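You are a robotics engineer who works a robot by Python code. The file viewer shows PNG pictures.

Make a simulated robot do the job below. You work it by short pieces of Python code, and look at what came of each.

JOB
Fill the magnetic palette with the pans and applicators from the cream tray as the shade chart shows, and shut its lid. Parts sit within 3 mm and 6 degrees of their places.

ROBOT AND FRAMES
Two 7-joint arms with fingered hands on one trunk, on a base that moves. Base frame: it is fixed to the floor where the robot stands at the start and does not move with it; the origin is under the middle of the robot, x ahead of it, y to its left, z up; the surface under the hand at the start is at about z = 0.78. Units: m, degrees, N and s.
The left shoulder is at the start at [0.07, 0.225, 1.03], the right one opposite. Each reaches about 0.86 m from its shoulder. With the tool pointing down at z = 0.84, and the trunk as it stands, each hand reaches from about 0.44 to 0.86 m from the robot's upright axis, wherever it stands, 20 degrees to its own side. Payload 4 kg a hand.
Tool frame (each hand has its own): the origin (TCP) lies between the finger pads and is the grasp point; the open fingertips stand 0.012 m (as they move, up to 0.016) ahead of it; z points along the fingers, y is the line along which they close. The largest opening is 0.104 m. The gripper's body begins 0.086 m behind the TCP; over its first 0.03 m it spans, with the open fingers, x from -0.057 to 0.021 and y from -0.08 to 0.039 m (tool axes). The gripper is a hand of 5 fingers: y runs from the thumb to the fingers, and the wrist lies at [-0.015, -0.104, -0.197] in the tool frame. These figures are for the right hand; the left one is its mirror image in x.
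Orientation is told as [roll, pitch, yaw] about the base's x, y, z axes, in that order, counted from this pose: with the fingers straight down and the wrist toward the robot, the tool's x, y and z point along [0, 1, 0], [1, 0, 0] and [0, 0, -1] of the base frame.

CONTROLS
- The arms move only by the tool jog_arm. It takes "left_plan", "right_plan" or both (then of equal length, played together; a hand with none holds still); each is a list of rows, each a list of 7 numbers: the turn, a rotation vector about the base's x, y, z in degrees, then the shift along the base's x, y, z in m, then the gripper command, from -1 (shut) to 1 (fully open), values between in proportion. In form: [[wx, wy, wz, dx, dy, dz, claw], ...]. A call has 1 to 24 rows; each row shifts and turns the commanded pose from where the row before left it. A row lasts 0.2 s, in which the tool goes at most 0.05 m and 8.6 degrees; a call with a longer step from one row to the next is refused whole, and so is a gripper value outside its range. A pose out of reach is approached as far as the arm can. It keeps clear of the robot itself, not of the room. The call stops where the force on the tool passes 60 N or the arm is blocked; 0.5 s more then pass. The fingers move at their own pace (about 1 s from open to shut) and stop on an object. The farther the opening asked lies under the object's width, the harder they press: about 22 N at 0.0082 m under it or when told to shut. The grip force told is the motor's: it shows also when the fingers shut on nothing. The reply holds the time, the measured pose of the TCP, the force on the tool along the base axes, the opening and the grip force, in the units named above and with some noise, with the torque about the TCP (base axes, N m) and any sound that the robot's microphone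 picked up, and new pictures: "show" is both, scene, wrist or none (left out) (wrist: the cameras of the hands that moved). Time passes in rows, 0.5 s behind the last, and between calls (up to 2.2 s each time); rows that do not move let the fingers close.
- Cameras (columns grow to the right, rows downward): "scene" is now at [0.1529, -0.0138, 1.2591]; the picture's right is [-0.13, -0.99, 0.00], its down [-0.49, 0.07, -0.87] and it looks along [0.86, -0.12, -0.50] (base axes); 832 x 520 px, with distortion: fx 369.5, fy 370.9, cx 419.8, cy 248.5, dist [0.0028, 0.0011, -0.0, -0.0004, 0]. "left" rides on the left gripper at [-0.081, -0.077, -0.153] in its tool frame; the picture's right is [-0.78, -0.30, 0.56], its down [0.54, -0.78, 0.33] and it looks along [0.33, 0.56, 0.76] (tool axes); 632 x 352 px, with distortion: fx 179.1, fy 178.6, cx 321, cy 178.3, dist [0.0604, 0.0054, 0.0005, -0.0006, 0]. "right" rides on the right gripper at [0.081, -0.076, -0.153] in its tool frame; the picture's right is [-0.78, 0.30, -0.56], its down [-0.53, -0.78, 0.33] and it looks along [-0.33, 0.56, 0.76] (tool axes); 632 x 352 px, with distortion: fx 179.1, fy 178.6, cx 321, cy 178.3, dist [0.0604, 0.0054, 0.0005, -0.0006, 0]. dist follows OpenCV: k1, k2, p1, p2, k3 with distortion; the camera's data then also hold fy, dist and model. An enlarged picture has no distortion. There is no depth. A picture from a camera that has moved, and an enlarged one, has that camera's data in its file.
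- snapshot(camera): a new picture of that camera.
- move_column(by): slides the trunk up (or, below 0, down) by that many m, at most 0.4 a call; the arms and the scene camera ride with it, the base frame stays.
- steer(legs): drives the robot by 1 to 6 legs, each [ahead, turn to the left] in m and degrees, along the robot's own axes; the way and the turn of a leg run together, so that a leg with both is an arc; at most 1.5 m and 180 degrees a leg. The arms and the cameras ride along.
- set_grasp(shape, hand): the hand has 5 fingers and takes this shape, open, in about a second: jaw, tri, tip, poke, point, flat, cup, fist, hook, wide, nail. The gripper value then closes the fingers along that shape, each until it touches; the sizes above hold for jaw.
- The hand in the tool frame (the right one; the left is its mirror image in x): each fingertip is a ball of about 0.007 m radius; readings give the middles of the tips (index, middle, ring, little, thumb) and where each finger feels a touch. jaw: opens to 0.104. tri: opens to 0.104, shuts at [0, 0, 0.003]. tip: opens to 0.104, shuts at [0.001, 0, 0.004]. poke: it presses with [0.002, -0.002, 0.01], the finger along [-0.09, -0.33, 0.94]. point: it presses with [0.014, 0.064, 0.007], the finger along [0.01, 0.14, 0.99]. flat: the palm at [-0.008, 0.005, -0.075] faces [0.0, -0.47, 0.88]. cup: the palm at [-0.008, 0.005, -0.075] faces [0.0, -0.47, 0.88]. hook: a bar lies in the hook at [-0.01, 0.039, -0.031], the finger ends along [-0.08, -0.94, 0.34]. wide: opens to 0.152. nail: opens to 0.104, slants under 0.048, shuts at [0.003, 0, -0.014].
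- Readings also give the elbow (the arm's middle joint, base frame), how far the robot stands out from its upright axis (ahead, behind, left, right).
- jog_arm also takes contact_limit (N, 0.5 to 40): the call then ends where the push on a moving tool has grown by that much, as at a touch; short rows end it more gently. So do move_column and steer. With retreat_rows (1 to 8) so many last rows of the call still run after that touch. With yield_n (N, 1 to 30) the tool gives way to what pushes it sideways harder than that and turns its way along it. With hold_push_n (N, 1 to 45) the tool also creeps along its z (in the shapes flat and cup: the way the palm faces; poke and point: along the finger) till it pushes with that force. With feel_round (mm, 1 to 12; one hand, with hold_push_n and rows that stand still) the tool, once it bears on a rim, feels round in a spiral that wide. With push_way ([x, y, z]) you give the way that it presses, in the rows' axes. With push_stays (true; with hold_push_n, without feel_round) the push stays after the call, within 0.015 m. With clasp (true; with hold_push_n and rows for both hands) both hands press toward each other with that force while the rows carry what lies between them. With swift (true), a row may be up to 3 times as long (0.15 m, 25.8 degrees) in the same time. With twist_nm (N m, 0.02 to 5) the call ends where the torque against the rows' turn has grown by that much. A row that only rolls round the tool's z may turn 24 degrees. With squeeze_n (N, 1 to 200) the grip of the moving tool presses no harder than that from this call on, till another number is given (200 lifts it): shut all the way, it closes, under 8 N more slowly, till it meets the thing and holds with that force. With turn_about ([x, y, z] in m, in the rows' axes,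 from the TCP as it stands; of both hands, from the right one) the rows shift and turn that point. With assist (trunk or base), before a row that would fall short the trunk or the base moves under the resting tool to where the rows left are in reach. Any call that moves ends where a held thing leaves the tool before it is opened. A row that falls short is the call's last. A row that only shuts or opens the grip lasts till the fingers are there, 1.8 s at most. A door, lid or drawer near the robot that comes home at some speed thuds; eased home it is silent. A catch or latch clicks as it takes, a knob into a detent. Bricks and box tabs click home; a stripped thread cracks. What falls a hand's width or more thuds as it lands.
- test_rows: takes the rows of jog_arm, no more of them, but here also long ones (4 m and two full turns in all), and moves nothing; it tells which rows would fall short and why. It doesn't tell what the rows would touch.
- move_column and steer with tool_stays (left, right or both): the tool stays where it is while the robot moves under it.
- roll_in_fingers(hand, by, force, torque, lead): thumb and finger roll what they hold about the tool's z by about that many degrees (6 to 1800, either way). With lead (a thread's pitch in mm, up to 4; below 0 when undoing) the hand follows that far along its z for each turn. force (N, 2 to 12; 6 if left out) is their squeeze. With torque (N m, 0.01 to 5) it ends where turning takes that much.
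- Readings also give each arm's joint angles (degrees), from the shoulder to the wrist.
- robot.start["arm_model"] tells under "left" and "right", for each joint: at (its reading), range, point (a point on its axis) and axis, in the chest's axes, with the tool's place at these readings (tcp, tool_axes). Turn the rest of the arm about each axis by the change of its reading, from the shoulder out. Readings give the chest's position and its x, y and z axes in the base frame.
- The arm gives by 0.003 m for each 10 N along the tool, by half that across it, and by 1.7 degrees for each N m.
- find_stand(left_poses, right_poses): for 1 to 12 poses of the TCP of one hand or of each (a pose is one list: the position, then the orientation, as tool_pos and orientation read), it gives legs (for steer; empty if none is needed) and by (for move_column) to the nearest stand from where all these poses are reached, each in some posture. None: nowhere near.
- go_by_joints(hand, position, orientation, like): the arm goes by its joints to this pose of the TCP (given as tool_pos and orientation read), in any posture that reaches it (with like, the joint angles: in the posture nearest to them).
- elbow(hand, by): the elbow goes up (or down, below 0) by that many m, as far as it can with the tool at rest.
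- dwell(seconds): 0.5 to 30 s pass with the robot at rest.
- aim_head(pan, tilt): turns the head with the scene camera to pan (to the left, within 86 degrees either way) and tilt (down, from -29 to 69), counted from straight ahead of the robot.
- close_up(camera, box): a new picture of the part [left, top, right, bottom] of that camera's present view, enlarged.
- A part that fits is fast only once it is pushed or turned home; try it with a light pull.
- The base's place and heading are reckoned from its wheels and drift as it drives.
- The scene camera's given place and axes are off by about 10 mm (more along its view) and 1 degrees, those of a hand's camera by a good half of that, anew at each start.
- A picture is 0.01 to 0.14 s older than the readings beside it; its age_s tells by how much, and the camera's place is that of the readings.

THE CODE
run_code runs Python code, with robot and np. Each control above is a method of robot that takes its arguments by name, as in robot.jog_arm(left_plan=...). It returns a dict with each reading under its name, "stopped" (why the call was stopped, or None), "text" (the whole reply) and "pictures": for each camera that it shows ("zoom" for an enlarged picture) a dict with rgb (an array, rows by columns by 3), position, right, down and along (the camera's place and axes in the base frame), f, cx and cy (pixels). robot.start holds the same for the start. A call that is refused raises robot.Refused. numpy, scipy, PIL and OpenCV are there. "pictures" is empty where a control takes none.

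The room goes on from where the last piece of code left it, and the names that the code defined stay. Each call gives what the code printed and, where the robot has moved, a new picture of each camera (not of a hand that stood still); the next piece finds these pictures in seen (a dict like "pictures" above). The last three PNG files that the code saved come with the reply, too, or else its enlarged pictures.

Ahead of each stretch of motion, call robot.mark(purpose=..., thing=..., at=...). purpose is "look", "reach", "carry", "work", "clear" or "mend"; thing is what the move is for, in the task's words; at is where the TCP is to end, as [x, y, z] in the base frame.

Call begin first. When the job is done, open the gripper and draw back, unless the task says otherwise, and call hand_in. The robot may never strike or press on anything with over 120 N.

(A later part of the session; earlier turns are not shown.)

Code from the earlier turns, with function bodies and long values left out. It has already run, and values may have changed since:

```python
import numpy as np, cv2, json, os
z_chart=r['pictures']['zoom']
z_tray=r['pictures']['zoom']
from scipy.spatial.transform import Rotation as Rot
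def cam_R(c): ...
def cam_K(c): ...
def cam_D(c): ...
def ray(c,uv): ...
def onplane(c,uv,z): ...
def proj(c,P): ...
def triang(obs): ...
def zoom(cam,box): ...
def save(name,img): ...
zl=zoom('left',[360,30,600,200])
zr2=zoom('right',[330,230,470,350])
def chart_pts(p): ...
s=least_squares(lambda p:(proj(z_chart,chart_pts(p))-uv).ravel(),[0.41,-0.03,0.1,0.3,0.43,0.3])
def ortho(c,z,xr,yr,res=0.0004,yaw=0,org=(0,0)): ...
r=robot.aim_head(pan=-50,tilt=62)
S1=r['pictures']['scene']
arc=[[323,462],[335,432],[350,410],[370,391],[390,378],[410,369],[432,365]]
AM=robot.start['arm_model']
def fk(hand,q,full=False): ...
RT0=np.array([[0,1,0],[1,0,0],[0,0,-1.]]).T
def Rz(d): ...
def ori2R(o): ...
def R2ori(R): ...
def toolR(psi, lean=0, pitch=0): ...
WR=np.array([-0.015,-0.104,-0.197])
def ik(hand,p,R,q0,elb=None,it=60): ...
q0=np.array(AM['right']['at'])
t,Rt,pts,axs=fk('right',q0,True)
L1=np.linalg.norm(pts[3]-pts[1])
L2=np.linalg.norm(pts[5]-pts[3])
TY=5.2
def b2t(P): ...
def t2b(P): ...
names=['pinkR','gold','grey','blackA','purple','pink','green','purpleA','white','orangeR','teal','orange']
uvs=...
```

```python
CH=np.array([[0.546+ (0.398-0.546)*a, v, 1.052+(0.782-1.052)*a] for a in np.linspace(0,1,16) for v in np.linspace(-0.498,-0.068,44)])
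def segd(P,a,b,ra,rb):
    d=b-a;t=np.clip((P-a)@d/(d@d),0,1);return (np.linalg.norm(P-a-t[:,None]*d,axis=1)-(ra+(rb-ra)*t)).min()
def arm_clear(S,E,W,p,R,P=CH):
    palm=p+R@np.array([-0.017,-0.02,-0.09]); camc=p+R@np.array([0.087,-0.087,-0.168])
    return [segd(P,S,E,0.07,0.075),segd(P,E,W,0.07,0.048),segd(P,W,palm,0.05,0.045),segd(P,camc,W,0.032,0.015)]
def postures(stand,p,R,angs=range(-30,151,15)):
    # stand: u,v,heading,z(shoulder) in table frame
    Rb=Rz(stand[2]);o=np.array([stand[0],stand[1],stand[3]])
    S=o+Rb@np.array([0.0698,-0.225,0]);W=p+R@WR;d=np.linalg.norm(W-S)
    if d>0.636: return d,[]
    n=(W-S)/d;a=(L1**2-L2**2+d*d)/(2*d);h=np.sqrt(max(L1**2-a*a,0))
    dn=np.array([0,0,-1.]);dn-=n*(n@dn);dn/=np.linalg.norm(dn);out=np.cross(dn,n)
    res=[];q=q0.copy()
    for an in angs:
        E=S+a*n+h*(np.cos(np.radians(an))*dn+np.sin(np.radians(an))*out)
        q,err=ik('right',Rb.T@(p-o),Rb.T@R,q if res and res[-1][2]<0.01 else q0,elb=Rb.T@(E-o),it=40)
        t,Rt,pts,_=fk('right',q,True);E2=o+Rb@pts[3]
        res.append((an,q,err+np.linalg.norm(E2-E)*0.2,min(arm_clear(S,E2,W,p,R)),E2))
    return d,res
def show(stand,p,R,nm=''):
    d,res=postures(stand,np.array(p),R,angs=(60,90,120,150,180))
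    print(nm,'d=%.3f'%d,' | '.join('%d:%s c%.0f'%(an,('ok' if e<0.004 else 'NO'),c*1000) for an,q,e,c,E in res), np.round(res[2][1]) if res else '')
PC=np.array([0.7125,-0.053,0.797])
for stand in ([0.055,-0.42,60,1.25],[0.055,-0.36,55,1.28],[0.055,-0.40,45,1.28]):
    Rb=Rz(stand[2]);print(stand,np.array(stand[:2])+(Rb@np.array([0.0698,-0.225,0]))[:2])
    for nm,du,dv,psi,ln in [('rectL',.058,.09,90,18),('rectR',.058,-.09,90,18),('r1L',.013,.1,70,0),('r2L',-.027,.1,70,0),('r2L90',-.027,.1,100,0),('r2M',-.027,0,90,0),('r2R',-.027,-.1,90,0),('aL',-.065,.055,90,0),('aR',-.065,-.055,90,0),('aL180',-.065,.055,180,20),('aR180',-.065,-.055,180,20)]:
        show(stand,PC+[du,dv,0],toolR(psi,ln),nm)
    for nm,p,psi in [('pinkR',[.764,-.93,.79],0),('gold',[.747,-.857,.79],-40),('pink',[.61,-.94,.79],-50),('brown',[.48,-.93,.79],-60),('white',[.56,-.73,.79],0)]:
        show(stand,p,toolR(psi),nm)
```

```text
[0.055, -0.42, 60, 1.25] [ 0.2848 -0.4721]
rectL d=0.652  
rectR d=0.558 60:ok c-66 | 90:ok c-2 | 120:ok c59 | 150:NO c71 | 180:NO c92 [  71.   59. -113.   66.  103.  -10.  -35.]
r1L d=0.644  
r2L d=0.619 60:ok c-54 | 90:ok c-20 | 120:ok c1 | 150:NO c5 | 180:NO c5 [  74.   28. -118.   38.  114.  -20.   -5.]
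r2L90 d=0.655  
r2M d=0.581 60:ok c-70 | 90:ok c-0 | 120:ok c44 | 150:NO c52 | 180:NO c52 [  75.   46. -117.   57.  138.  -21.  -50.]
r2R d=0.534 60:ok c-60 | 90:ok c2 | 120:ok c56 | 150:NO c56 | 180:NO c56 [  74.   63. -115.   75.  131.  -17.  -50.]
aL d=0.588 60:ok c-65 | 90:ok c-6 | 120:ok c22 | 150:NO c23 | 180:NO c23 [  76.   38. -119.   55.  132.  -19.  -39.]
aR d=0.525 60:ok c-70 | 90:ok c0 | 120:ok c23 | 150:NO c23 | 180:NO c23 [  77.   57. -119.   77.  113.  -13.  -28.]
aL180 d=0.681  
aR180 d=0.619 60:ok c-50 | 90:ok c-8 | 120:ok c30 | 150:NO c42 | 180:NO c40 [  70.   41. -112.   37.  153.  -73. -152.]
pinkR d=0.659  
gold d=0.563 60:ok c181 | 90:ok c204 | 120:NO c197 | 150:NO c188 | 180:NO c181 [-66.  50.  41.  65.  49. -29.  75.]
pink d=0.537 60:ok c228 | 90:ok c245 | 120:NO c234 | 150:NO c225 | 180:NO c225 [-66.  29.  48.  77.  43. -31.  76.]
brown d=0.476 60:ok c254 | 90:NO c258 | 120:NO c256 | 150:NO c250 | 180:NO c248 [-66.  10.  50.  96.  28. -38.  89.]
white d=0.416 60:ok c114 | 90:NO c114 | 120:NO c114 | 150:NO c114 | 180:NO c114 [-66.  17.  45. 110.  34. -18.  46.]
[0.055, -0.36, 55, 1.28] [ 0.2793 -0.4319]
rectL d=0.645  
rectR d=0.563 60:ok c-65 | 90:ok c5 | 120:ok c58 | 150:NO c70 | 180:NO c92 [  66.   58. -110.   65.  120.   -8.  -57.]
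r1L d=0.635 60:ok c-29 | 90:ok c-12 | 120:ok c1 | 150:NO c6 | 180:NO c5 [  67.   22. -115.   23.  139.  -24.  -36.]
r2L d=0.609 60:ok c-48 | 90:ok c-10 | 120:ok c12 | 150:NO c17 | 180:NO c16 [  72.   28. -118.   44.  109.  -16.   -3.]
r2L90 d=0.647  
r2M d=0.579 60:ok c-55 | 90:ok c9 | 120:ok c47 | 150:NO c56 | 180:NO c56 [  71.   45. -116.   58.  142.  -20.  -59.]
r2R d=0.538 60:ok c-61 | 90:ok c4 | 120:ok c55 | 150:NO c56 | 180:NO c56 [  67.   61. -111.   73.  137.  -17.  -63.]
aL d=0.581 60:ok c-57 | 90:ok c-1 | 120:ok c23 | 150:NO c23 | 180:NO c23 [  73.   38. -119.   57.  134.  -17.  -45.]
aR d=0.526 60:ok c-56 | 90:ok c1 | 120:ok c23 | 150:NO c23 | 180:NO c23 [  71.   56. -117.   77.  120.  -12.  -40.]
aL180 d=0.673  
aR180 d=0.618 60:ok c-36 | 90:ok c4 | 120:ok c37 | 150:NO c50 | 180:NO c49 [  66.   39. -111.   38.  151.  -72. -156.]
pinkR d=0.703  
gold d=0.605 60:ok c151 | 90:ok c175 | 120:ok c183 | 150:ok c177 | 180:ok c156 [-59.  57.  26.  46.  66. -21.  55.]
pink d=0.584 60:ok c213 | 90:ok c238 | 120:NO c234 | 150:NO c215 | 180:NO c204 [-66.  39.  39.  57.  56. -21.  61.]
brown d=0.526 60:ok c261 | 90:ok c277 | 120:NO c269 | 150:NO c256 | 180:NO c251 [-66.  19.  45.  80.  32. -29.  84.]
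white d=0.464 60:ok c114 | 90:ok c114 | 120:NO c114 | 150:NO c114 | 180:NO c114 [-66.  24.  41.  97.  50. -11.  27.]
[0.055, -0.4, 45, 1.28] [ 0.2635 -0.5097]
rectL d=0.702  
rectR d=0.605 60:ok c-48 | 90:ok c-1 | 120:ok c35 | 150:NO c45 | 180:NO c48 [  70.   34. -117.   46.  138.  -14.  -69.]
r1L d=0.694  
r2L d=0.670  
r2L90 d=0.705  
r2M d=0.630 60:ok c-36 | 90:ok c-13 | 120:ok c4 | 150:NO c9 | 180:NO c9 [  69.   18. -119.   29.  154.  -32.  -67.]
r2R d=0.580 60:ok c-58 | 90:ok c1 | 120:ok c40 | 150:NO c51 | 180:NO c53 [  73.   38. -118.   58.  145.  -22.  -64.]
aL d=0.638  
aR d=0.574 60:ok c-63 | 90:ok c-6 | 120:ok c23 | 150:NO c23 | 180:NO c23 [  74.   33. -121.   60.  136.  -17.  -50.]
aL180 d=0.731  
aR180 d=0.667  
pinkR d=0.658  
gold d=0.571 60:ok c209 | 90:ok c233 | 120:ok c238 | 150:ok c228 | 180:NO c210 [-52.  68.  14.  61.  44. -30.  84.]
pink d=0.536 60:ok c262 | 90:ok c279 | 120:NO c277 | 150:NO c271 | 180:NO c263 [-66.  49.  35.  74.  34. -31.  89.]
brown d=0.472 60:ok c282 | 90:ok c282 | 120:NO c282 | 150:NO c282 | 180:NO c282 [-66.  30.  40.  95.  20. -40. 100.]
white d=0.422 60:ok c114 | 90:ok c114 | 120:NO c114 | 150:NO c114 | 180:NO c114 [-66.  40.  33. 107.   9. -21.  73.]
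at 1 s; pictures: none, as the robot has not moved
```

```python
WRL=np.array([0.015,-0.104,-0.197])
def toolL(psi,lean=0,pitch=0):
    # left hand; lean>0: toward index/camera side
    return toolR(psi,-lean,pitch)
def arm_clearL(S,E,W,p,R,P=CH):
    palm=p+R@np.array([0.017,-0.02,-0.09]); camc=p+R@np.array([-0.087,-0.087,-0.168])
    return [segd(P,S,E,0.07,0.075),segd(P,E,W,0.07,0.048),segd(P,W,palm,0.05,0.045),segd(P,camc,W,0.032,0.015)]
q0L=np.array(AM['left']['at'])
def posturesL(stand,p,R,angs):
    Rb=Rz(stand[2]);o=np.array([stand[0],stand[1],stand[3]])
    S=o+Rb@np.array([0.0698,0.225,0]);W=p+R@WRL;d=np.linalg.norm(W-S)
    if d>0.636: return d,[]
    n=(W-S)/d;a=(L1**2-L2**2+d*d)/(2*d);h=np.sqrt(max(L1**2-a*a,0))
    dn=np.array([0,0,-1.]);dn-=n*(n@dn);dn/=np.linalg.norm(dn);out=-np.cross(dn,n)
    res=[];q=q0L.copy()
    for an in angs:
        E=S+a*n+h*(np.cos(np.radians(an))*dn+np.sin(np.radians(an))*out)
        q,err=ik('left',Rb.T@(p-o),Rb.T@R,q if res and res[-1][2]<0.01 else q0L,elb=Rb.T@(E-o),it=40)
        t,Rt,pts,_=fk('left',q,True);E2=o+Rb@pts[3]
        res.append((an,q,err+np.linalg.norm(E2-E)*0.2,min(arm_clearL(S,E2,W,p,R)),E2))
    return d,res
def showL(stand,p,R,nm=''):
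    d,res=posturesL(stand,np.array(p),R,angs=(0,30,60,90,120))
    print(nm,'d=%.3f'%d,' | '.join('%d:%s c%.0f'%(an,('ok' if e<0.004 else 'NO'),c*1000) for an,q,e,c,E in res), np.round(res[2][1]) if res else '')
for stand in ([0.02,0.15,-90,1.25],[0.02,0.30,-90,1.25]):
    print(stand)
    for nm,du,dv,psi,ln in [('rectL',.058,.09,-90,18),('rectR',.058,-.09,-90,18),('r1L',.013,.1,-60,0),('r2L',-.027,.1,-60,0),('r2M',-.027,0,-70,0),('r2R',-.027,-.1,-70,0),('r2R90',-.027,-.1,-90,0),('aL',-.065,.055,0,0),('aR',-.065,-.055,-90,0),('aR180',-.065,-.055,-180,20)]:
        showL(stand,PC+[du,dv,0],toolL(psi,ln),nm)
for stand in ([0.02,-0.52,-90,1.25],[0.02,-0.65,-90,1.25]):
    print(stand)
    for nm,p,psi,ln in [('pinkR',[.764,-.93,.79],0,18),('gold',[.747,-.857,.79],-60,0),('pink',[.61,-.94,.79],-60,0),('brown',[.48,-.93,.79],-60,0),('white',[.56,-.73,.79],-60,0),('app',[.556,-.81,.79],-90,0),('orR',[.49,-.75,.79],-20,18),('far',[.77,-.71,.79],-60,0)]:
        showL(stand,p,toolL(psi,ln),nm)
```

```text
[0.02, 0.15, -90, 1.25]
rectL d=0.549 0:ok c110 | 30:ok c176 | 60:ok c204 | 90:ok c204 | 120:NO c204 [-41.  32.  66.  70.  83. -56. -85.]
rectR d=0.558 0:ok c18 | 30:ok c64 | 60:ok c87 | 90:ok c96 | 120:ok c97 [-25.  46.  42.  66.  72. -46. -63.]
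r1L d=0.514 0:ok c118 | 30:ok c143 | 60:ok c143 | 90:ok c143 | 120:NO c143 [-43.  26.  67.  81.  72. -55. -41.]
r2L d=0.480 0:ok c122 | 30:ok c127 | 60:ok c127 | 90:ok c127 | 120:NO c127 [-44.  19.  67.  90.  69. -56. -37.]
r2M d=0.492 0:ok c62 | 30:ok c62 | 60:ok c62 | 90:ok c62 | 120:NO c62 [-39.  30.  56.  87.  68. -54. -35.]
r2R d=0.508 0:ok c6 | 30:ok c34 | 60:ok c34 | 90:ok c34 | 120:NO c34 [-30.  40.  42.  82.  62. -50. -22.]
r2R90 d=0.538 0:ok c10 | 30:ok c54 | 60:ok c56 | 90:ok c56 | 120:ok c56 [-27.  44.  42.  73.  78. -58. -52.]
aL d=0.398 0:ok c21 | 30:ok c21 | 60:ok c21 | 90:ok c21 | 120:NO c21 [-42.  20.  46. 111.   8. -71.  65.]
aR d=0.497 0:ok c36 | 30:ok c40 | 60:ok c40 | 90:ok c40 | 120:NO c40 [-35.  35.  49.  86.  75. -60. -50.]
aR180 d=0.586 0:NO c10 | 30:ok c52 | 60:ok c76 | 90:ok c88 | 120:ok c91 [ -18.   51.   37.   55.   89.  -99. -148.]
[0.02, 0.3, -90, 1.25]
rectL d=0.553 0:ok c185 | 30:ok c204 | 60:ok c204 | 90:ok c204 | 120:ok c204 [-29.  43.  47.  68.  74. -48. -66.]
rectR d=0.608 0:ok c62 | 30:ok c84 | 60:ok c97 | 90:ok c101 | 120:ok c98 [ 10.  55.   7.  44.  72. -40. -57.]
r1L d=0.517 0:ok c143 | 30:ok c143 | 60:ok c143 | 90:ok c143 | 120:NO c143 [-33.  38.  49.  80.  60. -49. -19.]
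r2L d=0.484 0:ok c127 | 30:ok c127 | 60:ok c127 | 90:ok c127 | 120:NO c127 [-36.  34.  48.  89.  55. -50. -12.]
r2M d=0.523 0:ok c62 | 30:ok c62 | 60:ok c62 | 90:ok c62 | 120:ok c62 [-23.  45.  34.  78.  59. -49. -17.]
r2R d=0.565 0:ok c34 | 30:ok c34 | 60:ok c34 | 90:ok c34 | 120:ok c34 [ -1.  52.  12.  64.  58. -46. -11.]
r2R90 d=0.592 0:ok c51 | 30:ok c56 | 60:ok c56 | 90:ok c56 | 120:ok c56 [  6.  54.   9.  52.  79. -51. -46.]
aL d=0.447 0:ok c21 | 30:ok c21 | 60:ok c21 | 90:ok c21 | 120:ok c21 [-25.  41.  24.  99.   9. -81.  82.]
aR d=0.543 0:ok c40 | 30:ok c40 | 60:ok c40 | 90:ok c40 | 120:ok c40 [-12.  49.  23.  72.  72. -52. -38.]
aR180 d=0.638  
[0.02, -0.52, -90, 1.25]
pinkR d=0.627 0:ok c204 | 30:ok c181 | 60:ok c169 | 90:ok c173 | 120:ok c193 [ 36.  49. -22.  31.  12. -71.  65.]
gold d=0.559 0:ok c98 | 30:ok c25 | 60:ok c-19 | 90:ok c-6 | 120:ok c72 [-19.  48.  34.  66.  59. -46. -15.]
pink d=0.489 0:ok c132 | 30:ok c41 | 60:ok c-10 | 90:ok c10 | 120:ok c114 [-16.  45.  18.  88.  35. -50.  21.]
brown d=0.408 0:ok c144 | 30:ok c43 | 60:ok c-17 | 90:ok c13 | 120:ok c138 [-20.  42.   7. 108.  16. -59.  45.]
white d=0.384 0:ok c79 | 30:ok c42 | 60:ok c11 | 90:ok c-6 | 120:NO c-16 [-44.  14.  47. 114.  41. -51.  -4.]
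app d=0.435 0:ok c106 | 30:ok c34 | 60:ok c-11 | 90:ok c-27 | 120:NO c29 [-36.  30.  40. 102.  63. -55. -33.]
orR d=0.343 0:ok c170 | 30:ok c84 | 60:ok c3 | 90:ok c-20 | 120:ok c109 [-34.  35.   7. 123.  -6. -98.  76.]
far d=0.553 0:ok c39 | 30:ok c-24 | 60:ok c-58 | 90:ok c-31 | 120:NO c24 [-35.  39.  56.  68.  71. -50. -36.]
[0.02, -0.65, -90, 1.25]
pinkR d=0.557 0:ok c253 | 30:ok c184 | 60:ok c146 | 90:ok c153 | 120:ok c214 [ -6.  50.  17.  67.   9. -80.  63.]
gold d=0.534 0:ok c175 | 30:ok c91 | 60:ok c36 | 90:ok c25 | 120:NO c84 [-35.  37.  54.  75.  67. -50. -29.]
pink d=0.436 0:ok c214 | 30:ok c109 | 60:ok c40 | 90:ok c24 | 120:NO c110 [-36.  31.  39. 102.  40. -50.   6.]
brown d=0.347 0:ok c243 | 30:ok c137 | 60:ok c57 | 90:ok c18 | 120:NO c118 [-43.  23.  27. 122.  19. -53.  26.]
white d=0.391 0:ok c85 | 30:ok c81 | 60:ok c59 | 90:ok c42 | 120:NO c30 [-46.  -3.  66. 112.  61. -57. -37.]
app d=0.419 0:ok c158 | 30:ok c106 | 60:ok c57 | 90:ok c33 | 120:NO c27 [-44.  13.  58. 106.  72. -64. -55.]
orR d=0.301 0:NO c211 | 30:ok c206 | 60:ok c145 | 90:ok c76 | 120:NO c42 [-52.   2.  28. 131. -17. -74.  53.]
far d=0.563 0:ok c98 | 30:ok c44 | 60:ok c1 | 90:ok c-13 | 120:NO c19 [-42.  32.  70.  64.  81. -57. -55.]
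at 1 s; pictures: none, as the robot has not moved
```

```python
robot.mark(purpose='reach',thing='pans in the cream tray (trunk up, so the arm clears the shade chart)',at=[0.5495,0.2449,1.323])
r=robot.move_column(by=0.27)
print(r['stopped'],r['left_tool_pos'],r['chest position'])
r=robot.aim_head(pan=-58,tilt=38)
print(r['text'])
S2=r['pictures']['scene']
uv=proj(S2,t2b([[0.44,-0.68,0.785],[0.83,-0.68,0.785],[0.83,-0.98,0.785],[0.44,-0.98,0.785]]));print(uv)
b=[uv[:,0].min()-15,uv[:,1].min()-15,uv[:,0].max()+15,uv[:,1].max()+15]
Z2=zoom('scene',b)
```

```text
None [0.5489, 0.2463, 1.3214] [-0.0004, 0.0003, 1.3009]
time: 6.9
left_tool_pos: [0.5484, 0.2461, 1.3234]
left_orientation: [0.0, 0.1, 0.1]
left_wrist_force: [-0.3, -0.1, 0.5]
left_torque: [0.04, 0.01, 0.0]
left_width: 0.1033
left_finger_force: 0.0
left_shape: jaw
left_fingertips: [[-0.0055, 0.0582, 0.0021], [0.0108, 0.059, 0.0039], [0.0282, 0.06, 0.0004], [0.0433, 0.0572, -0.0187], [-0.0006, -0.0589, 0.0022]]
left_joint angles: [82.5, 39.6, -35.6, 101.8, 59.3, -115.2, 39.0]
left_elbow: [0.3329, 0.4232, 1.2831]
right_tool_pos: [0.5545, -0.2579, 1.3267]
right_orientation: [0.0, -0.1, -0.1]
right_wrist_force: [-0.1, 1.0, 0.7]
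right_torque: [0.01, -0.05, -0.02]
right_width: 0.1037
right_finger_force: 0.0
right_shape: jaw
right_fingertips: [[0.0059, 0.0583, 0.0028], [-0.0109, 0.0586, 0.0048], [-0.0281, 0.0591, -0.0003], [-0.0436, 0.0567, -0.0182], [0.0, -0.0585, 0.0018]]
right_joint angles: [86.1, 43.3, -40.8, 99.9, 63.2, -111.0, 38.9]
right_elbow: [0.3244, -0.4419, 1.2995]
trunk travel left (down, up): [-0.795, 0.145]
robot x, y, heading: [0.0023, 0.0021, 0.0]
stands out: [0.63, 0.27, 0.507, 0.523]
chest position: [-0.0006, 0.0003, 1.3009]
chest axes: [[1.0, 0.0, -0.0002], [0.0, 1.0, 0.0], [0.0002, 0.0, 1.0]]
head pan, tilt: [-58.0, 38.0]
[[403.331  307.646 ]
 [290.8258 264.6929]
 [348.6659 216.3483]
 [447.9515 246.1474]]
at 7 s; pictures: scene, right, left, 015_zoom.png
```

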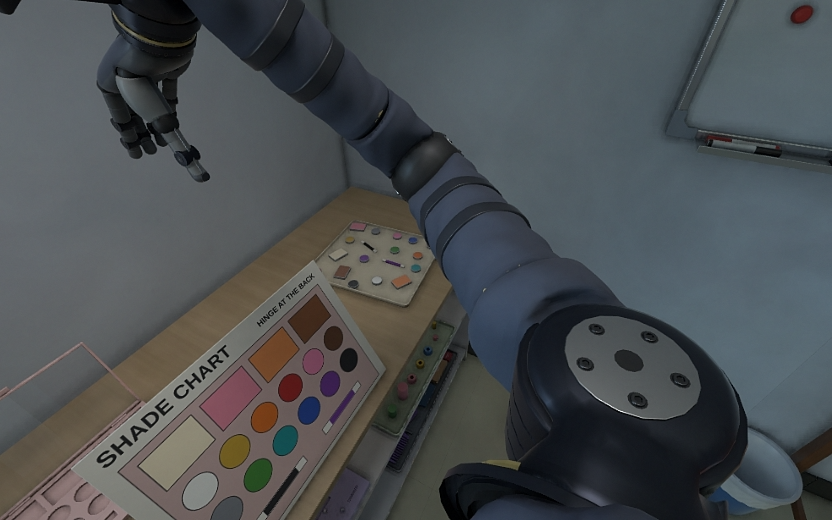

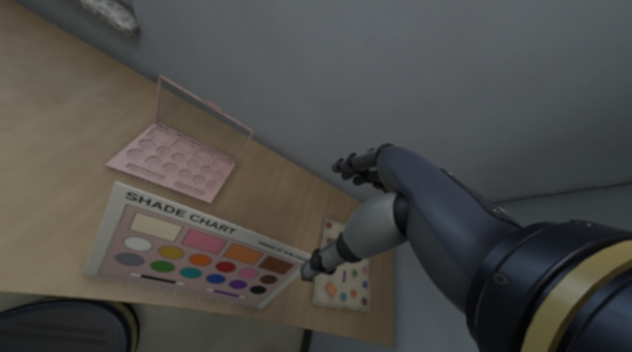

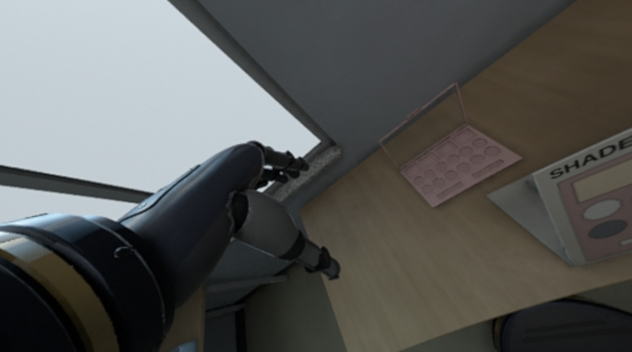

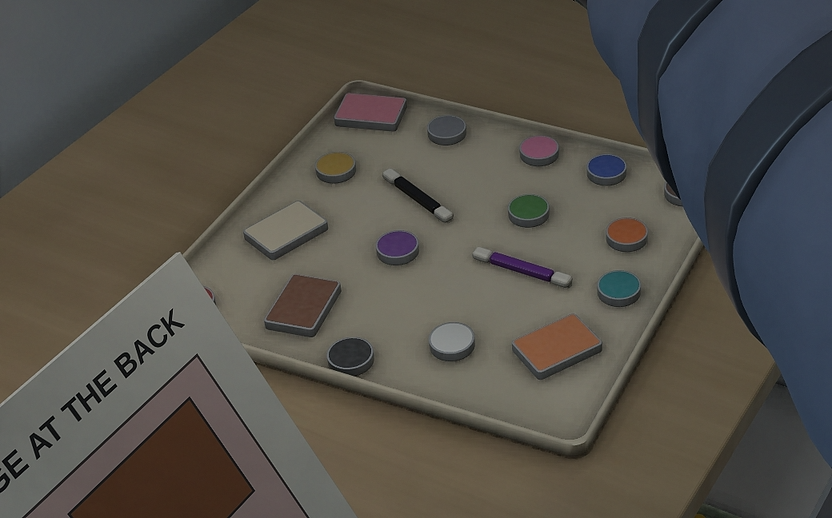

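```python
print('bucket',b2t(onplane(S2,[[750,430],[800,490],[760,510],[722,485]],0.3)), b2t(onplane(S2,[[715,497]],0.0)))
print('floor/wall',b2t(onplane(S2,[[800,478],[830,490]],0.0)))
d=b2t(ray(S2,[[668,135],[700,150],[830,172]]));p=b2t(S2['position']);print('board',p+d*((-1.12-p[1])/d[:,1])[:,None])
print('table far corner',b2t(onplane(S2,[[350,188],[395,197]],0.78)))
im=ortho(Z2,0.79,(0.40,0.86),(-1.02,-0.62),res=0.0005,yaw=TY)
save('tray_o.png',cv2.convertScaleAbs(im,alpha=1.5))
zb=zoom('scene',[680,380,832,520]); save('b.png',cv2.convertScaleAbs(zb['rgb'],alpha=1.5))
zc=zoom('left',[470,120,632,280]); save('c.png',cv2.convertScaleAbs(zc['rgb'],alpha=1.5))
```

```text
bucket [[-0.6058 -1.1104  0.3   ]
 [-0.7032 -0.9663  0.3   ]
 [-0.5902 -0.8533  0.3   ]
 [-0.5037 -0.8788  0.3   ]] [[-0.6242 -1.0163  0.    ]]
floor/wall [[-0.911  -1.2314  0.    ]
 [-0.9962 -1.2314  0.    ]]
board [[-0.0451 -1.12    1.1879]
 [-0.1194 -1.12    1.1649]
 [-0.3553 -1.12    1.1612]]
table far corner [[ 0.9538 -1.1625  0.78  ]
 [ 0.7536 -1.1825  0.78  ]]
at 7 s; pictures: tray_o.png, b.png, c.png
```

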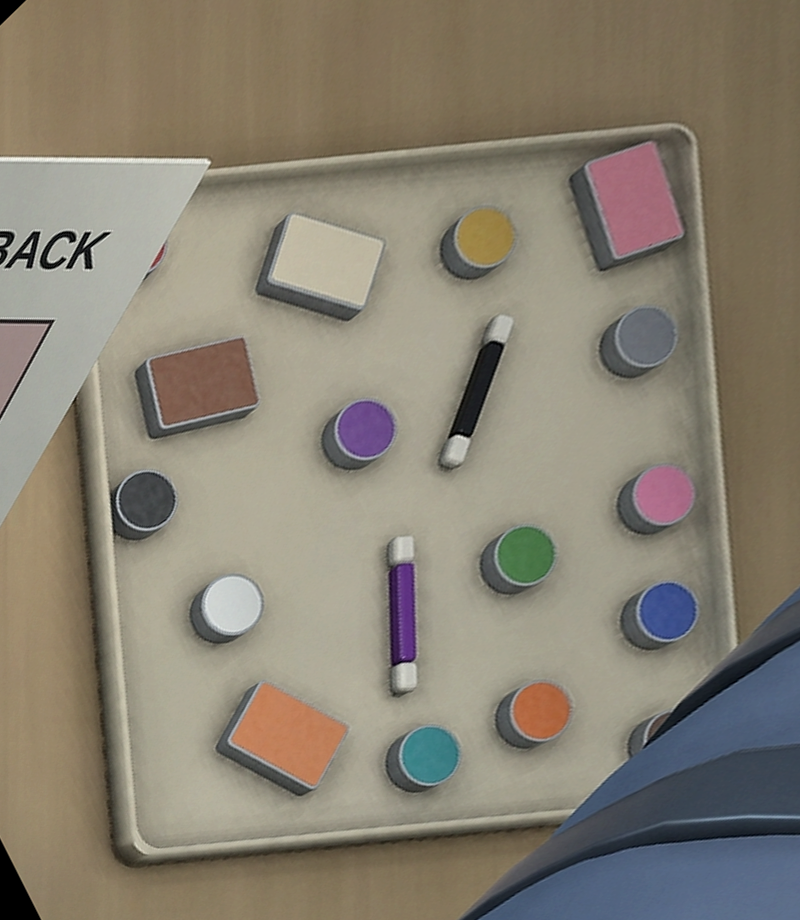

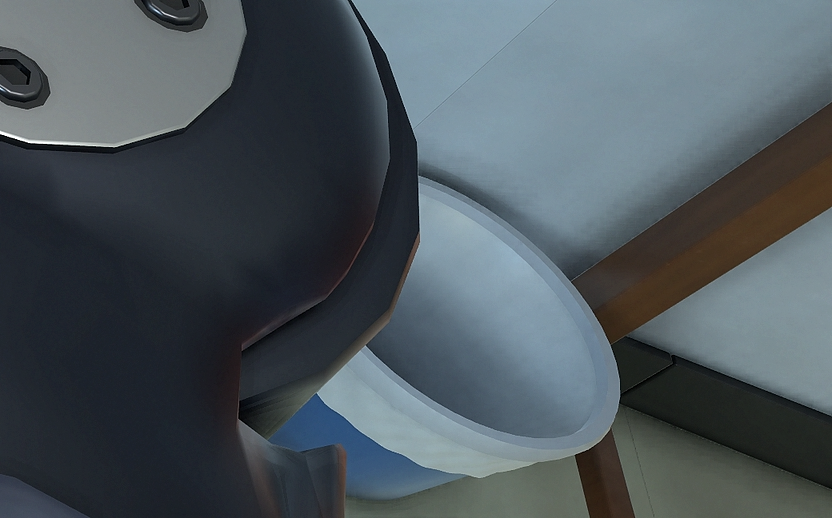

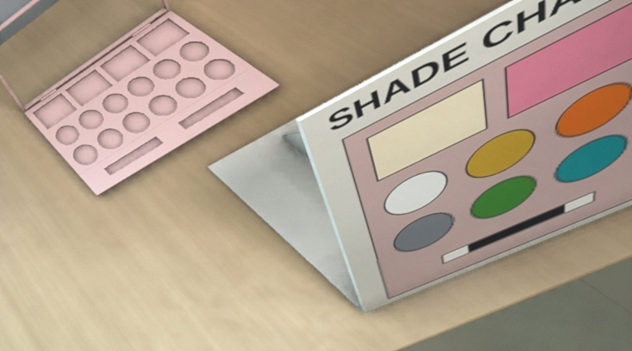

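```python
from scipy.interpolate import PchipInterpolator
from scipy.spatial.transform import Slerp
ST={'r':r}; LOG=[]
def upd(r):
    ST['r']=r; LOG.append({k:v for k,v in r.items() if k not in('pictures','text')}); return r
def pose(hand='left',r=None):
    r=r or ST['r']; return np.array(r[hand+'_tool_pos'],float), ori2R(r[hand+'_orientation'])
def g_of(w): return float(np.clip(2*w/0.104-1,-1,1))
def make_rows(p0,R0_,wps,g0,g1=None,step=0.04,astep=7.0,n=None,ease=True,gspan=(0,1)):
    P=np.array([p0]+[w[0] for w in wps],float); Rs=Rot.from_matrix(np.array([R0_]+[w[1] for w in wps]))
    seg=[max(np.linalg.norm(P[i+1]-P[i])/step,np.degrees((Rs[i+1]*Rs[i].inv()).magnitude())/astep,1e-3) for i in range(len(wps))]
    T=np.r_[0,np.cumsum(seg)]
    fp=PchipInterpolator(T,P) if len(wps)>1 else (lambda t:P[0]+np.outer(t/T[-1],P[1]-P[0]))
    fr=Slerp(T,Rs)
    N=n or max(1,int(np.ceil(T[-1]))+(1 if ease and T[-1]>1 else 0))
    while True:
        w=np.ones(N)
        if ease and N>=3: w[0]=0.55;w[-1]=0.4
        if ease and N>=6: w[1]=0.9;w[-2]=0.75
        t=np.clip(np.r_[0,np.cumsum(w)]/w.sum()*T[-1],0,T[-1]); pp=fp(t); rr=fr(t)
        dp=np.diff(pp,axis=0); dr=np.degrees((rr[1:]*rr[:-1].inv()).as_rotvec())
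        if np.linalg.norm(dp,axis=1).max()<=0.0495 and np.linalg.norm(dr,axis=1).max()<=8.5: break
        N+=1
    if g1 is None: g1=g0
    a=np.clip((np.arange(1,N+1)/N-gspan[0])/(gspan[1]-gspan[0]),0,1)
    return np.c_[dr,dp,g0+(g1-g0)*a].round(5).tolist()
def brief(r):
    print('stop:',r['stopped'],'t',r['time'],'L',r['left_tool_pos'],r['left_orientation'],'F',r['left_wrist_force'],'w',r['left_width'],'gf',r['left_finger_force'],'elb',r['left_elbow'],'q',r['left_joint angles'],'base',r['robot x, y, heading'],'chest z',r['chest position'][2])
pL,RL=pose('left');pR,RR=pose('right')
rowsL=make_rows(pL,RL,[([0.40,0.50,1.23],toolL(15)),([0.14,0.64,1.12],toolL(30))],1,g_of(0.044),n=19)
rowsR=make_rows(pR,RR,[([0.38,-0.36,1.08],toolR(-5)),([0.25,-0.37,0.72],toolR(0))],1,1,n=19)
print(len(rowsL),len(rowsR))
print(robot.test_rows(left_plan=rowsL,right_plan=rowsR)['text'])
```

```text
19 19
every row is in reach
left fingertips at the last pose, as now bent (base frame): [[0.193, 0.663, 1.117], [0.185, 0.679, 1.116], [0.178, 0.694, 1.12], [0.167, 0.705, 1.139], [0.088, 0.61, 1.118]]
right fingertips at the last pose, as now bent (base frame): [[0.307, -0.363, 0.718], [0.308, -0.38, 0.717], [0.308, -0.397, 0.721], [0.306, -0.412, 0.74], [0.19, -0.37, 0.719]]
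at 7 s; pictures: scene
```

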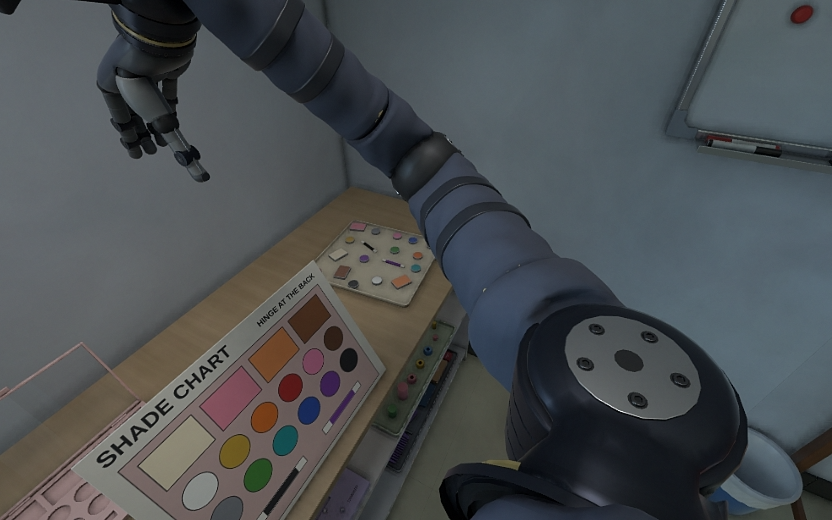

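```python
L1p=robot.snapshot(camera='left')['pictures']['left']
z=zoom('left',[140,220,380,352]); save('c.png',cv2.convertScaleAbs(z['rgb'],alpha=2.2))
print(onplane(L1p,[[245,308],[245,345],[280,283],[205,330]],0.0))
print(onplane(L1p,[[300,205],[343,350],[205,290],[200,350]],0.78))
```

```text
[[0.7274 2.1236 0.    ]
 [0.4526 2.1334 0.    ]
 [0.7834 1.6087 0.    ]
 [0.7182 2.7898 0.    ]]
[[0.9108 0.6314 0.78  ]
 [0.3552 0.6115 0.78  ]
 [0.7792 1.435  0.78  ]
 [0.5183 1.4273 0.78  ]]
at 7 s; pictures: c.png
```

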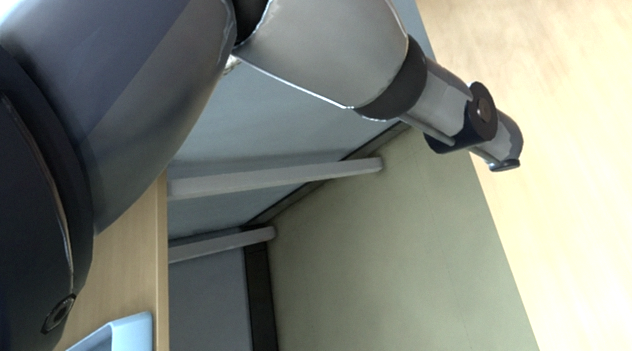

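```python
robot.mark(purpose='reach',thing='white round pan in the cream tray',at=[0.14,0.64,1.12])
r=upd(robot.set_grasp(shape='tip',hand='left'));print(r['left_fingertips'],r['left_width'])
r=upd(robot.jog_arm(left_plan=rowsL,right_plan=rowsR));print(r['text'])
```

```text
[[-0.0004, 0.0565, 0.0039], [0.0095, -0.0025, -0.0427], [0.0245, -0.0081, -0.0511], [0.0367, -0.0092, -0.056], [-0.0006, -0.0589, 0.0022]] 0.1015
time: 13.2
left_tool_pos: [0.1391, 0.639, 1.1191]
left_orientation: [-0.2, -0.1, 30.0]
left_wrist_force: [1.0, -0.3, -1.2]
left_torque: [-0.02, 0.0, -0.01]
left_width: 0.044
left_finger_force: 0.0
left_shape: tip
left_fingertips: [[0.0, 0.0299, 0.0038], [0.0088, -0.0041, -0.0467], [0.0253, -0.0074, -0.0558], [0.0359, -0.0074, -0.0615], [0.0001, -0.0296, 0.0026]]
left_joint angles: [130.5, 146.5, -84.1, 115.3, 74.0, -92.1, -8.8]
left_elbow: [-0.1336, 0.4241, 1.1291]
right_tool_pos: [0.2496, -0.37, 0.7205]
right_orientation: [-0.1, -0.1, -0.2]
right_wrist_force: [0.5, -0.1, -0.3]
right_torque: [0.02, -0.01, -0.01]
right_width: 0.1037
right_finger_force: 0.2
right_shape: jaw
right_fingertips: [[0.0059, 0.0583, 0.0028], [-0.0109, 0.0586, 0.0048], [-0.0281, 0.0591, -0.0003], [-0.0436, 0.0567, -0.0182], [0.0, -0.0585, 0.0018]]
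right_joint angles: [26.2, 72.0, -108.3, 105.2, -42.7, -44.0, 129.9]
right_elbow: [0.1181, -0.5306, 1.1893]
left joints allow a turn about the tool's z of: [170.0, -160.0]
right joints allow a turn about the tool's z of: [160.0, -40.0]
trunk travel left (down, up): [-0.795, 0.145]
robot x, y, heading: [0.0023, 0.0021, 0.0]
stands out: [0.325, 0.27, 0.704, 0.603]
chest position: [-0.0012, 0.0009, 1.3008]
chest axes: [[1.0, -0.0001, 0.0002], [0.0001, 1.0, 0.0001], [-0.0002, -0.0001, 1.0]]
head pan, tilt: [-58.0, 38.0]
at 13 s; pictures: scene, right, left
```

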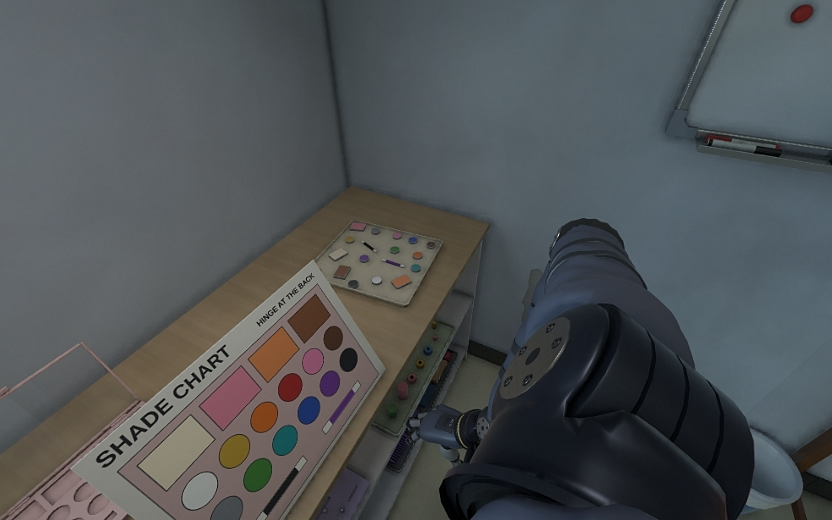

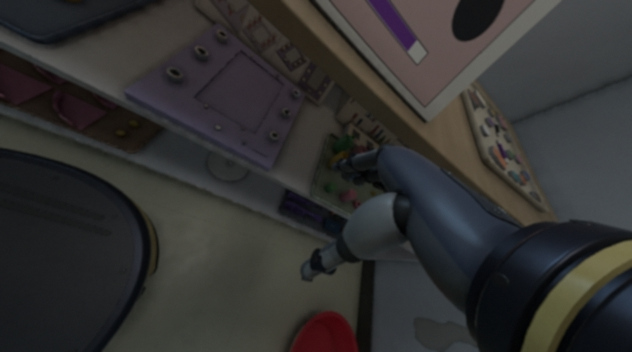

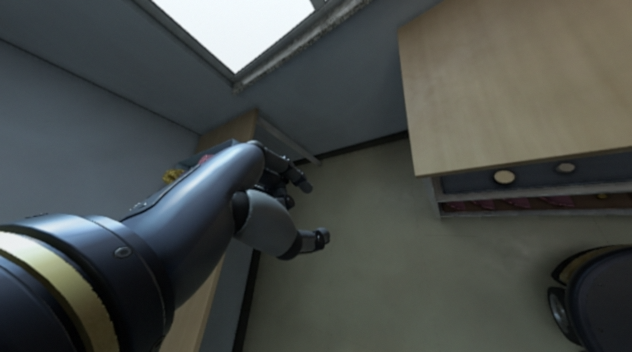

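```python
Rp=seen['right'];S3=seen['scene']
for z in (0.0,0.08,0.15):
    print(z,b2t(onplane(Rp,[[291,350],[305,323],[328,311],[350,322],[357,350]],z)))
print('skirting',b2t(onplane(Rp,[[360,270],[357,330]],0.0)))
print('table corner',b2t(onplane(S3,[[489,224],[350,187]],0.78)),'floor',b2t(onplane(S3,[[467,355],[500,370]],0.0)))
print('base rim',b2t(onplane(Rp,[[157,262],[130,205],[60,162],[105,345]],0.25)))
z=zoom('right',[230,230,450,352]); save('c.png',cv2.convertScaleAbs(z['rgb'],alpha=2.2))
Z3=zoom('scene',[300,205,460,320]);Z3b=zoom('scene',[340,215,450,300])
z=zoom('left',[230,130,400,280]); save('b.png',cv2.convertScaleAbs(z['rgb'],alpha=2.2))
print(proj(seen['left'],pose()[0]+np.array(r['left_fingertips'])@pose()[1].T))
save('a.png',cv2.convertScaleAbs(ortho(Z3,0.79,(0.40,0.86),(-1.02,-0.62),res=0.0005,yaw=TY),alpha=1.5))
```

```text
0.0 [[-0.0518 -0.8185 -0.    ]
 [ 0.0339 -0.8569  0.    ]
 [ 0.0924 -0.9706  0.    ]
 [ 0.0725 -1.1168  0.    ]
 [-0.0206 -1.1775  0.    ]]
0.08 [[-0.0337 -0.7713  0.08  ]
 [ 0.0441 -0.8062  0.08  ]
 [ 0.0973 -0.9094  0.08  ]
 [ 0.0792 -1.0422  0.08  ]
 [-0.0053 -1.0974  0.08  ]]
0.15 [[-0.0178 -0.73    0.15  ]
 [ 0.0531 -0.7618  0.15  ]
 [ 0.1016 -0.8559  0.15  ]
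 [ 0.0851 -0.9769  0.15  ]
 [ 0.008  -1.0272  0.15  ]]
skirting [[ 0.3144 -1.1546  0.    ]
 [ 0.0493 -1.1682  0.    ]]
table corner [[ 0.3628 -1.168   0.78  ]
 [ 0.9577 -1.169   0.78  ]] floor [[ 0.3847 -1.179   0.    ]
 [ 0.2164 -1.1706  0.    ]]
base rim [[ 0.1312 -0.2593  0.25  ]
 [ 0.2299 -0.1453  0.25  ]
 [ 0.2732 -0.009   0.25  ]
 [-0.005  -0.2712  0.25  ]]
[[313.7519 190.485 ]
 [281.5869 212.082 ]
 [259.7901 223.3019]
 [245.0492 228.458 ]
 [330.1409 241.099 ]]
at 13 s; pictures: c.png, b.png, a.png
```

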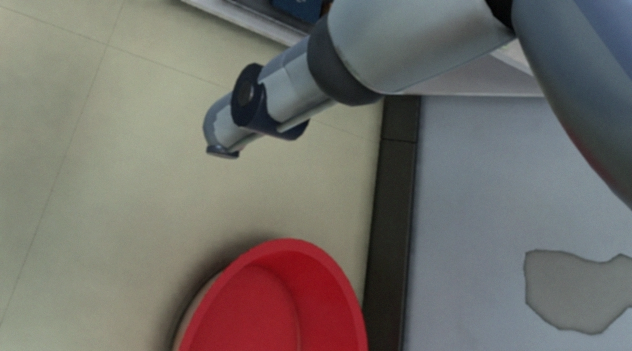

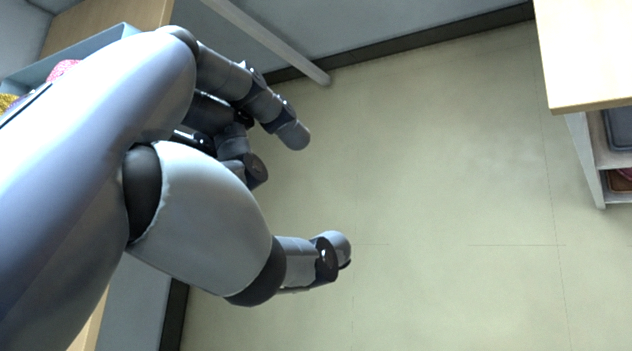

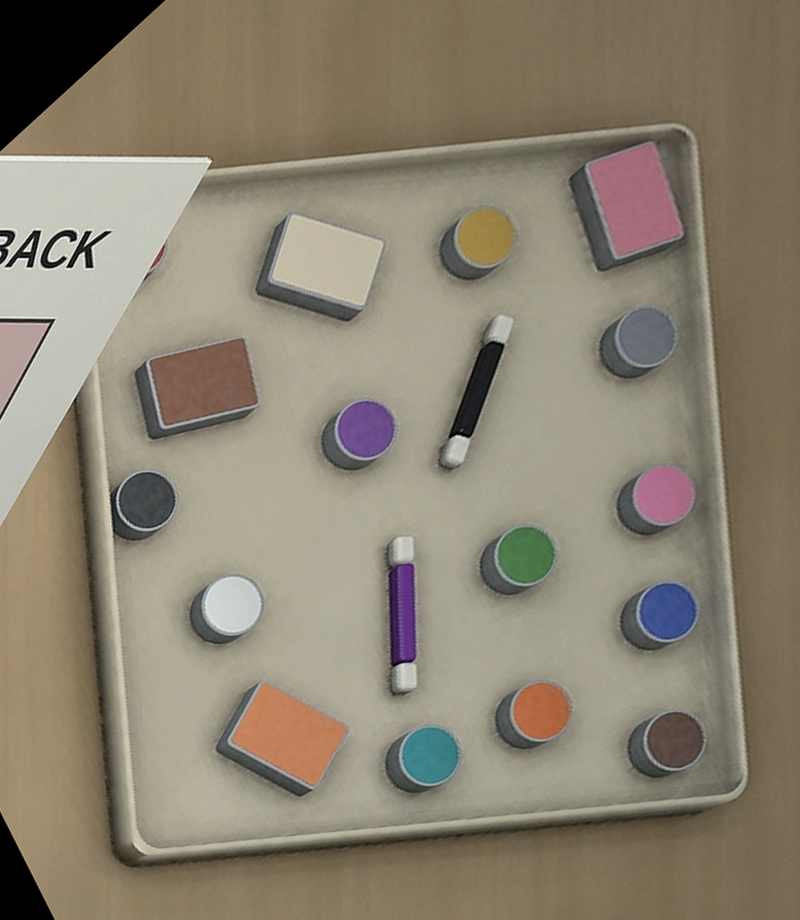

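```python
def sim_rows(hand,q,rows,sub=4,k=0.0,qref=None,Wt=None,Rb=np.eye(3),lam=1e-4):
    q=np.array(q,float);lo,hi=np.array(AM[hand]['range']).T
    p,R=fk(hand,q);out=[]
    Wi=np.ones(7) if Wt is None else np.array(Wt,float)
    for row in rows:
        for s_ in range(sub):
            p=p+Rb.T@np.array(row[3:6])/sub;R=Rot.from_rotvec(Rb.T@np.radians(row[:3])/sub).as_matrix()@R
            for it in range(3):
                t,Rt,pts,axs=fk(hand,q,True)
                e=np.r_[p-t,0.3*Rot.from_matrix(R@Rt.T).as_rotvec()]
                J=np.vstack([np.cross(axs,t-pts).T,0.3*axs.T])
                w=Wi.copy()
                for tr in range(3):
                    Jp=(w[:,None]*J.T)@np.linalg.inv((J*w)@J.T+lam*np.eye(6))
                    dq=Jp@e
                    if k and it==0: dq+=(np.eye(7)-Jp@J)@(w*k*np.radians(qref-q))
                    qn=q+np.degrees(dq);bad=((qn>hi)&(dq>0))|((qn<lo)&(dq<0))
                    if not (bad&(w>0)).any(): break
                    w[bad]=0
                q=np.clip(qn,lo,hi)
        out.append(q.copy())
    return np.array(out)
qa=[82.5,39.6,-35.6,101.8,59.3,-115.2,39.0];qb=[86.1,43.3,-40.8,99.9,63.2,-111.0,38.9]
print('L true',r['left_joint angles']);print('R true',r['right_joint angles'])
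o=sim_rows('left',qa,rowsL);print(o[::3].round(),o[-1].round(1),fk('left',o[-1],True)[2][3])
o=sim_rows('right',qb,rowsR);print(o[::3].round(),o[-1].round(1),fk('right',o[-1],True)[2][3])
for k in (0.01,0.05):
  for nm,ref in (('mid',np.array(AM['left']['range']).mean(1)),('start',np.array(qa))):
    print(k,nm,sim_rows('left',qa,rowsL,k=k,qref=ref)[-1].round(),sim_rows('right',qb,rowsR,k=k,qref=ref)[-1].round())
print(fk('left',r['left_joint angles'])[0]+r['chest position'],r['left_tool_pos'])
```

```text
L true [130.5, 146.5, -84.1, 115.3, 74.0, -92.1, -8.8]
R true [26.2, 72.0, -108.3, 105.2, -42.7, -44.0, 129.9]
[[  81.   43.  -34.  103.   60. -115.   39.]
 [  69.   60.  -25.  110.   66. -110.   35.]
 [  40.   89.  -10.  115.   80.  -87.   34.]
 [  51.  118.  -43.  118.   94.  -58.   29.]
 [  60.  131.  -63.  120.   98.  -48.   18.]
 [  68.  142.  -79.  118.  101.  -43.    4.]
 [ 127.  147.  -84.  115.   76.  -89.   -8.]] [126.7 147.  -84.5 115.3  75.7 -88.7  -8. ] [-0.1445  0.4217 -0.1571]
[[  83.   47.  -39.  104.   64. -110.   40.]
 [  62.   68.  -31.  124.   70.  -99.   45.]
 [  40.   98.  -37.  138.   68.  -64.   54.]
 [  34.  106.  -61.  143.   38.  -45.   72.]
 [  30.   99.  -84.  137.   -1.  -40.   94.]
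 [  22.   84.  -94.  121.  -29.  -42.  114.]
 [  16.   72.  -96.  105.  -42.  -42.  126.]] [ 16.2  72.5 -96.2 105.1 -42.1 -41.7 126.1] [ 0.1009 -0.5337 -0.1141]
0.01 mid [126. 147. -84. 115.  76. -88.  -8.] [  6.  72. -84. 105. -42. -40. 122.]
0.01 start [126. 147. -84. 115.  76. -88.  -8.] [  19.   72. -100.  105.  -42.  -42.  127.]
0.05 mid [ -20.   36.   96.  115.   56. -115.  -20.] [-15.  70. -59. 105. -39. -35. 113.]
0.05 start [127. 147. -84. 115.  76. -89.  -8.] [ 18.  72. -98. 105. -42. -42. 127.]
[0.1387 0.6399 1.1213] [0.1391, 0.639, 1.1191]
at 13 s; pictures: none, as the robot has not moved
```

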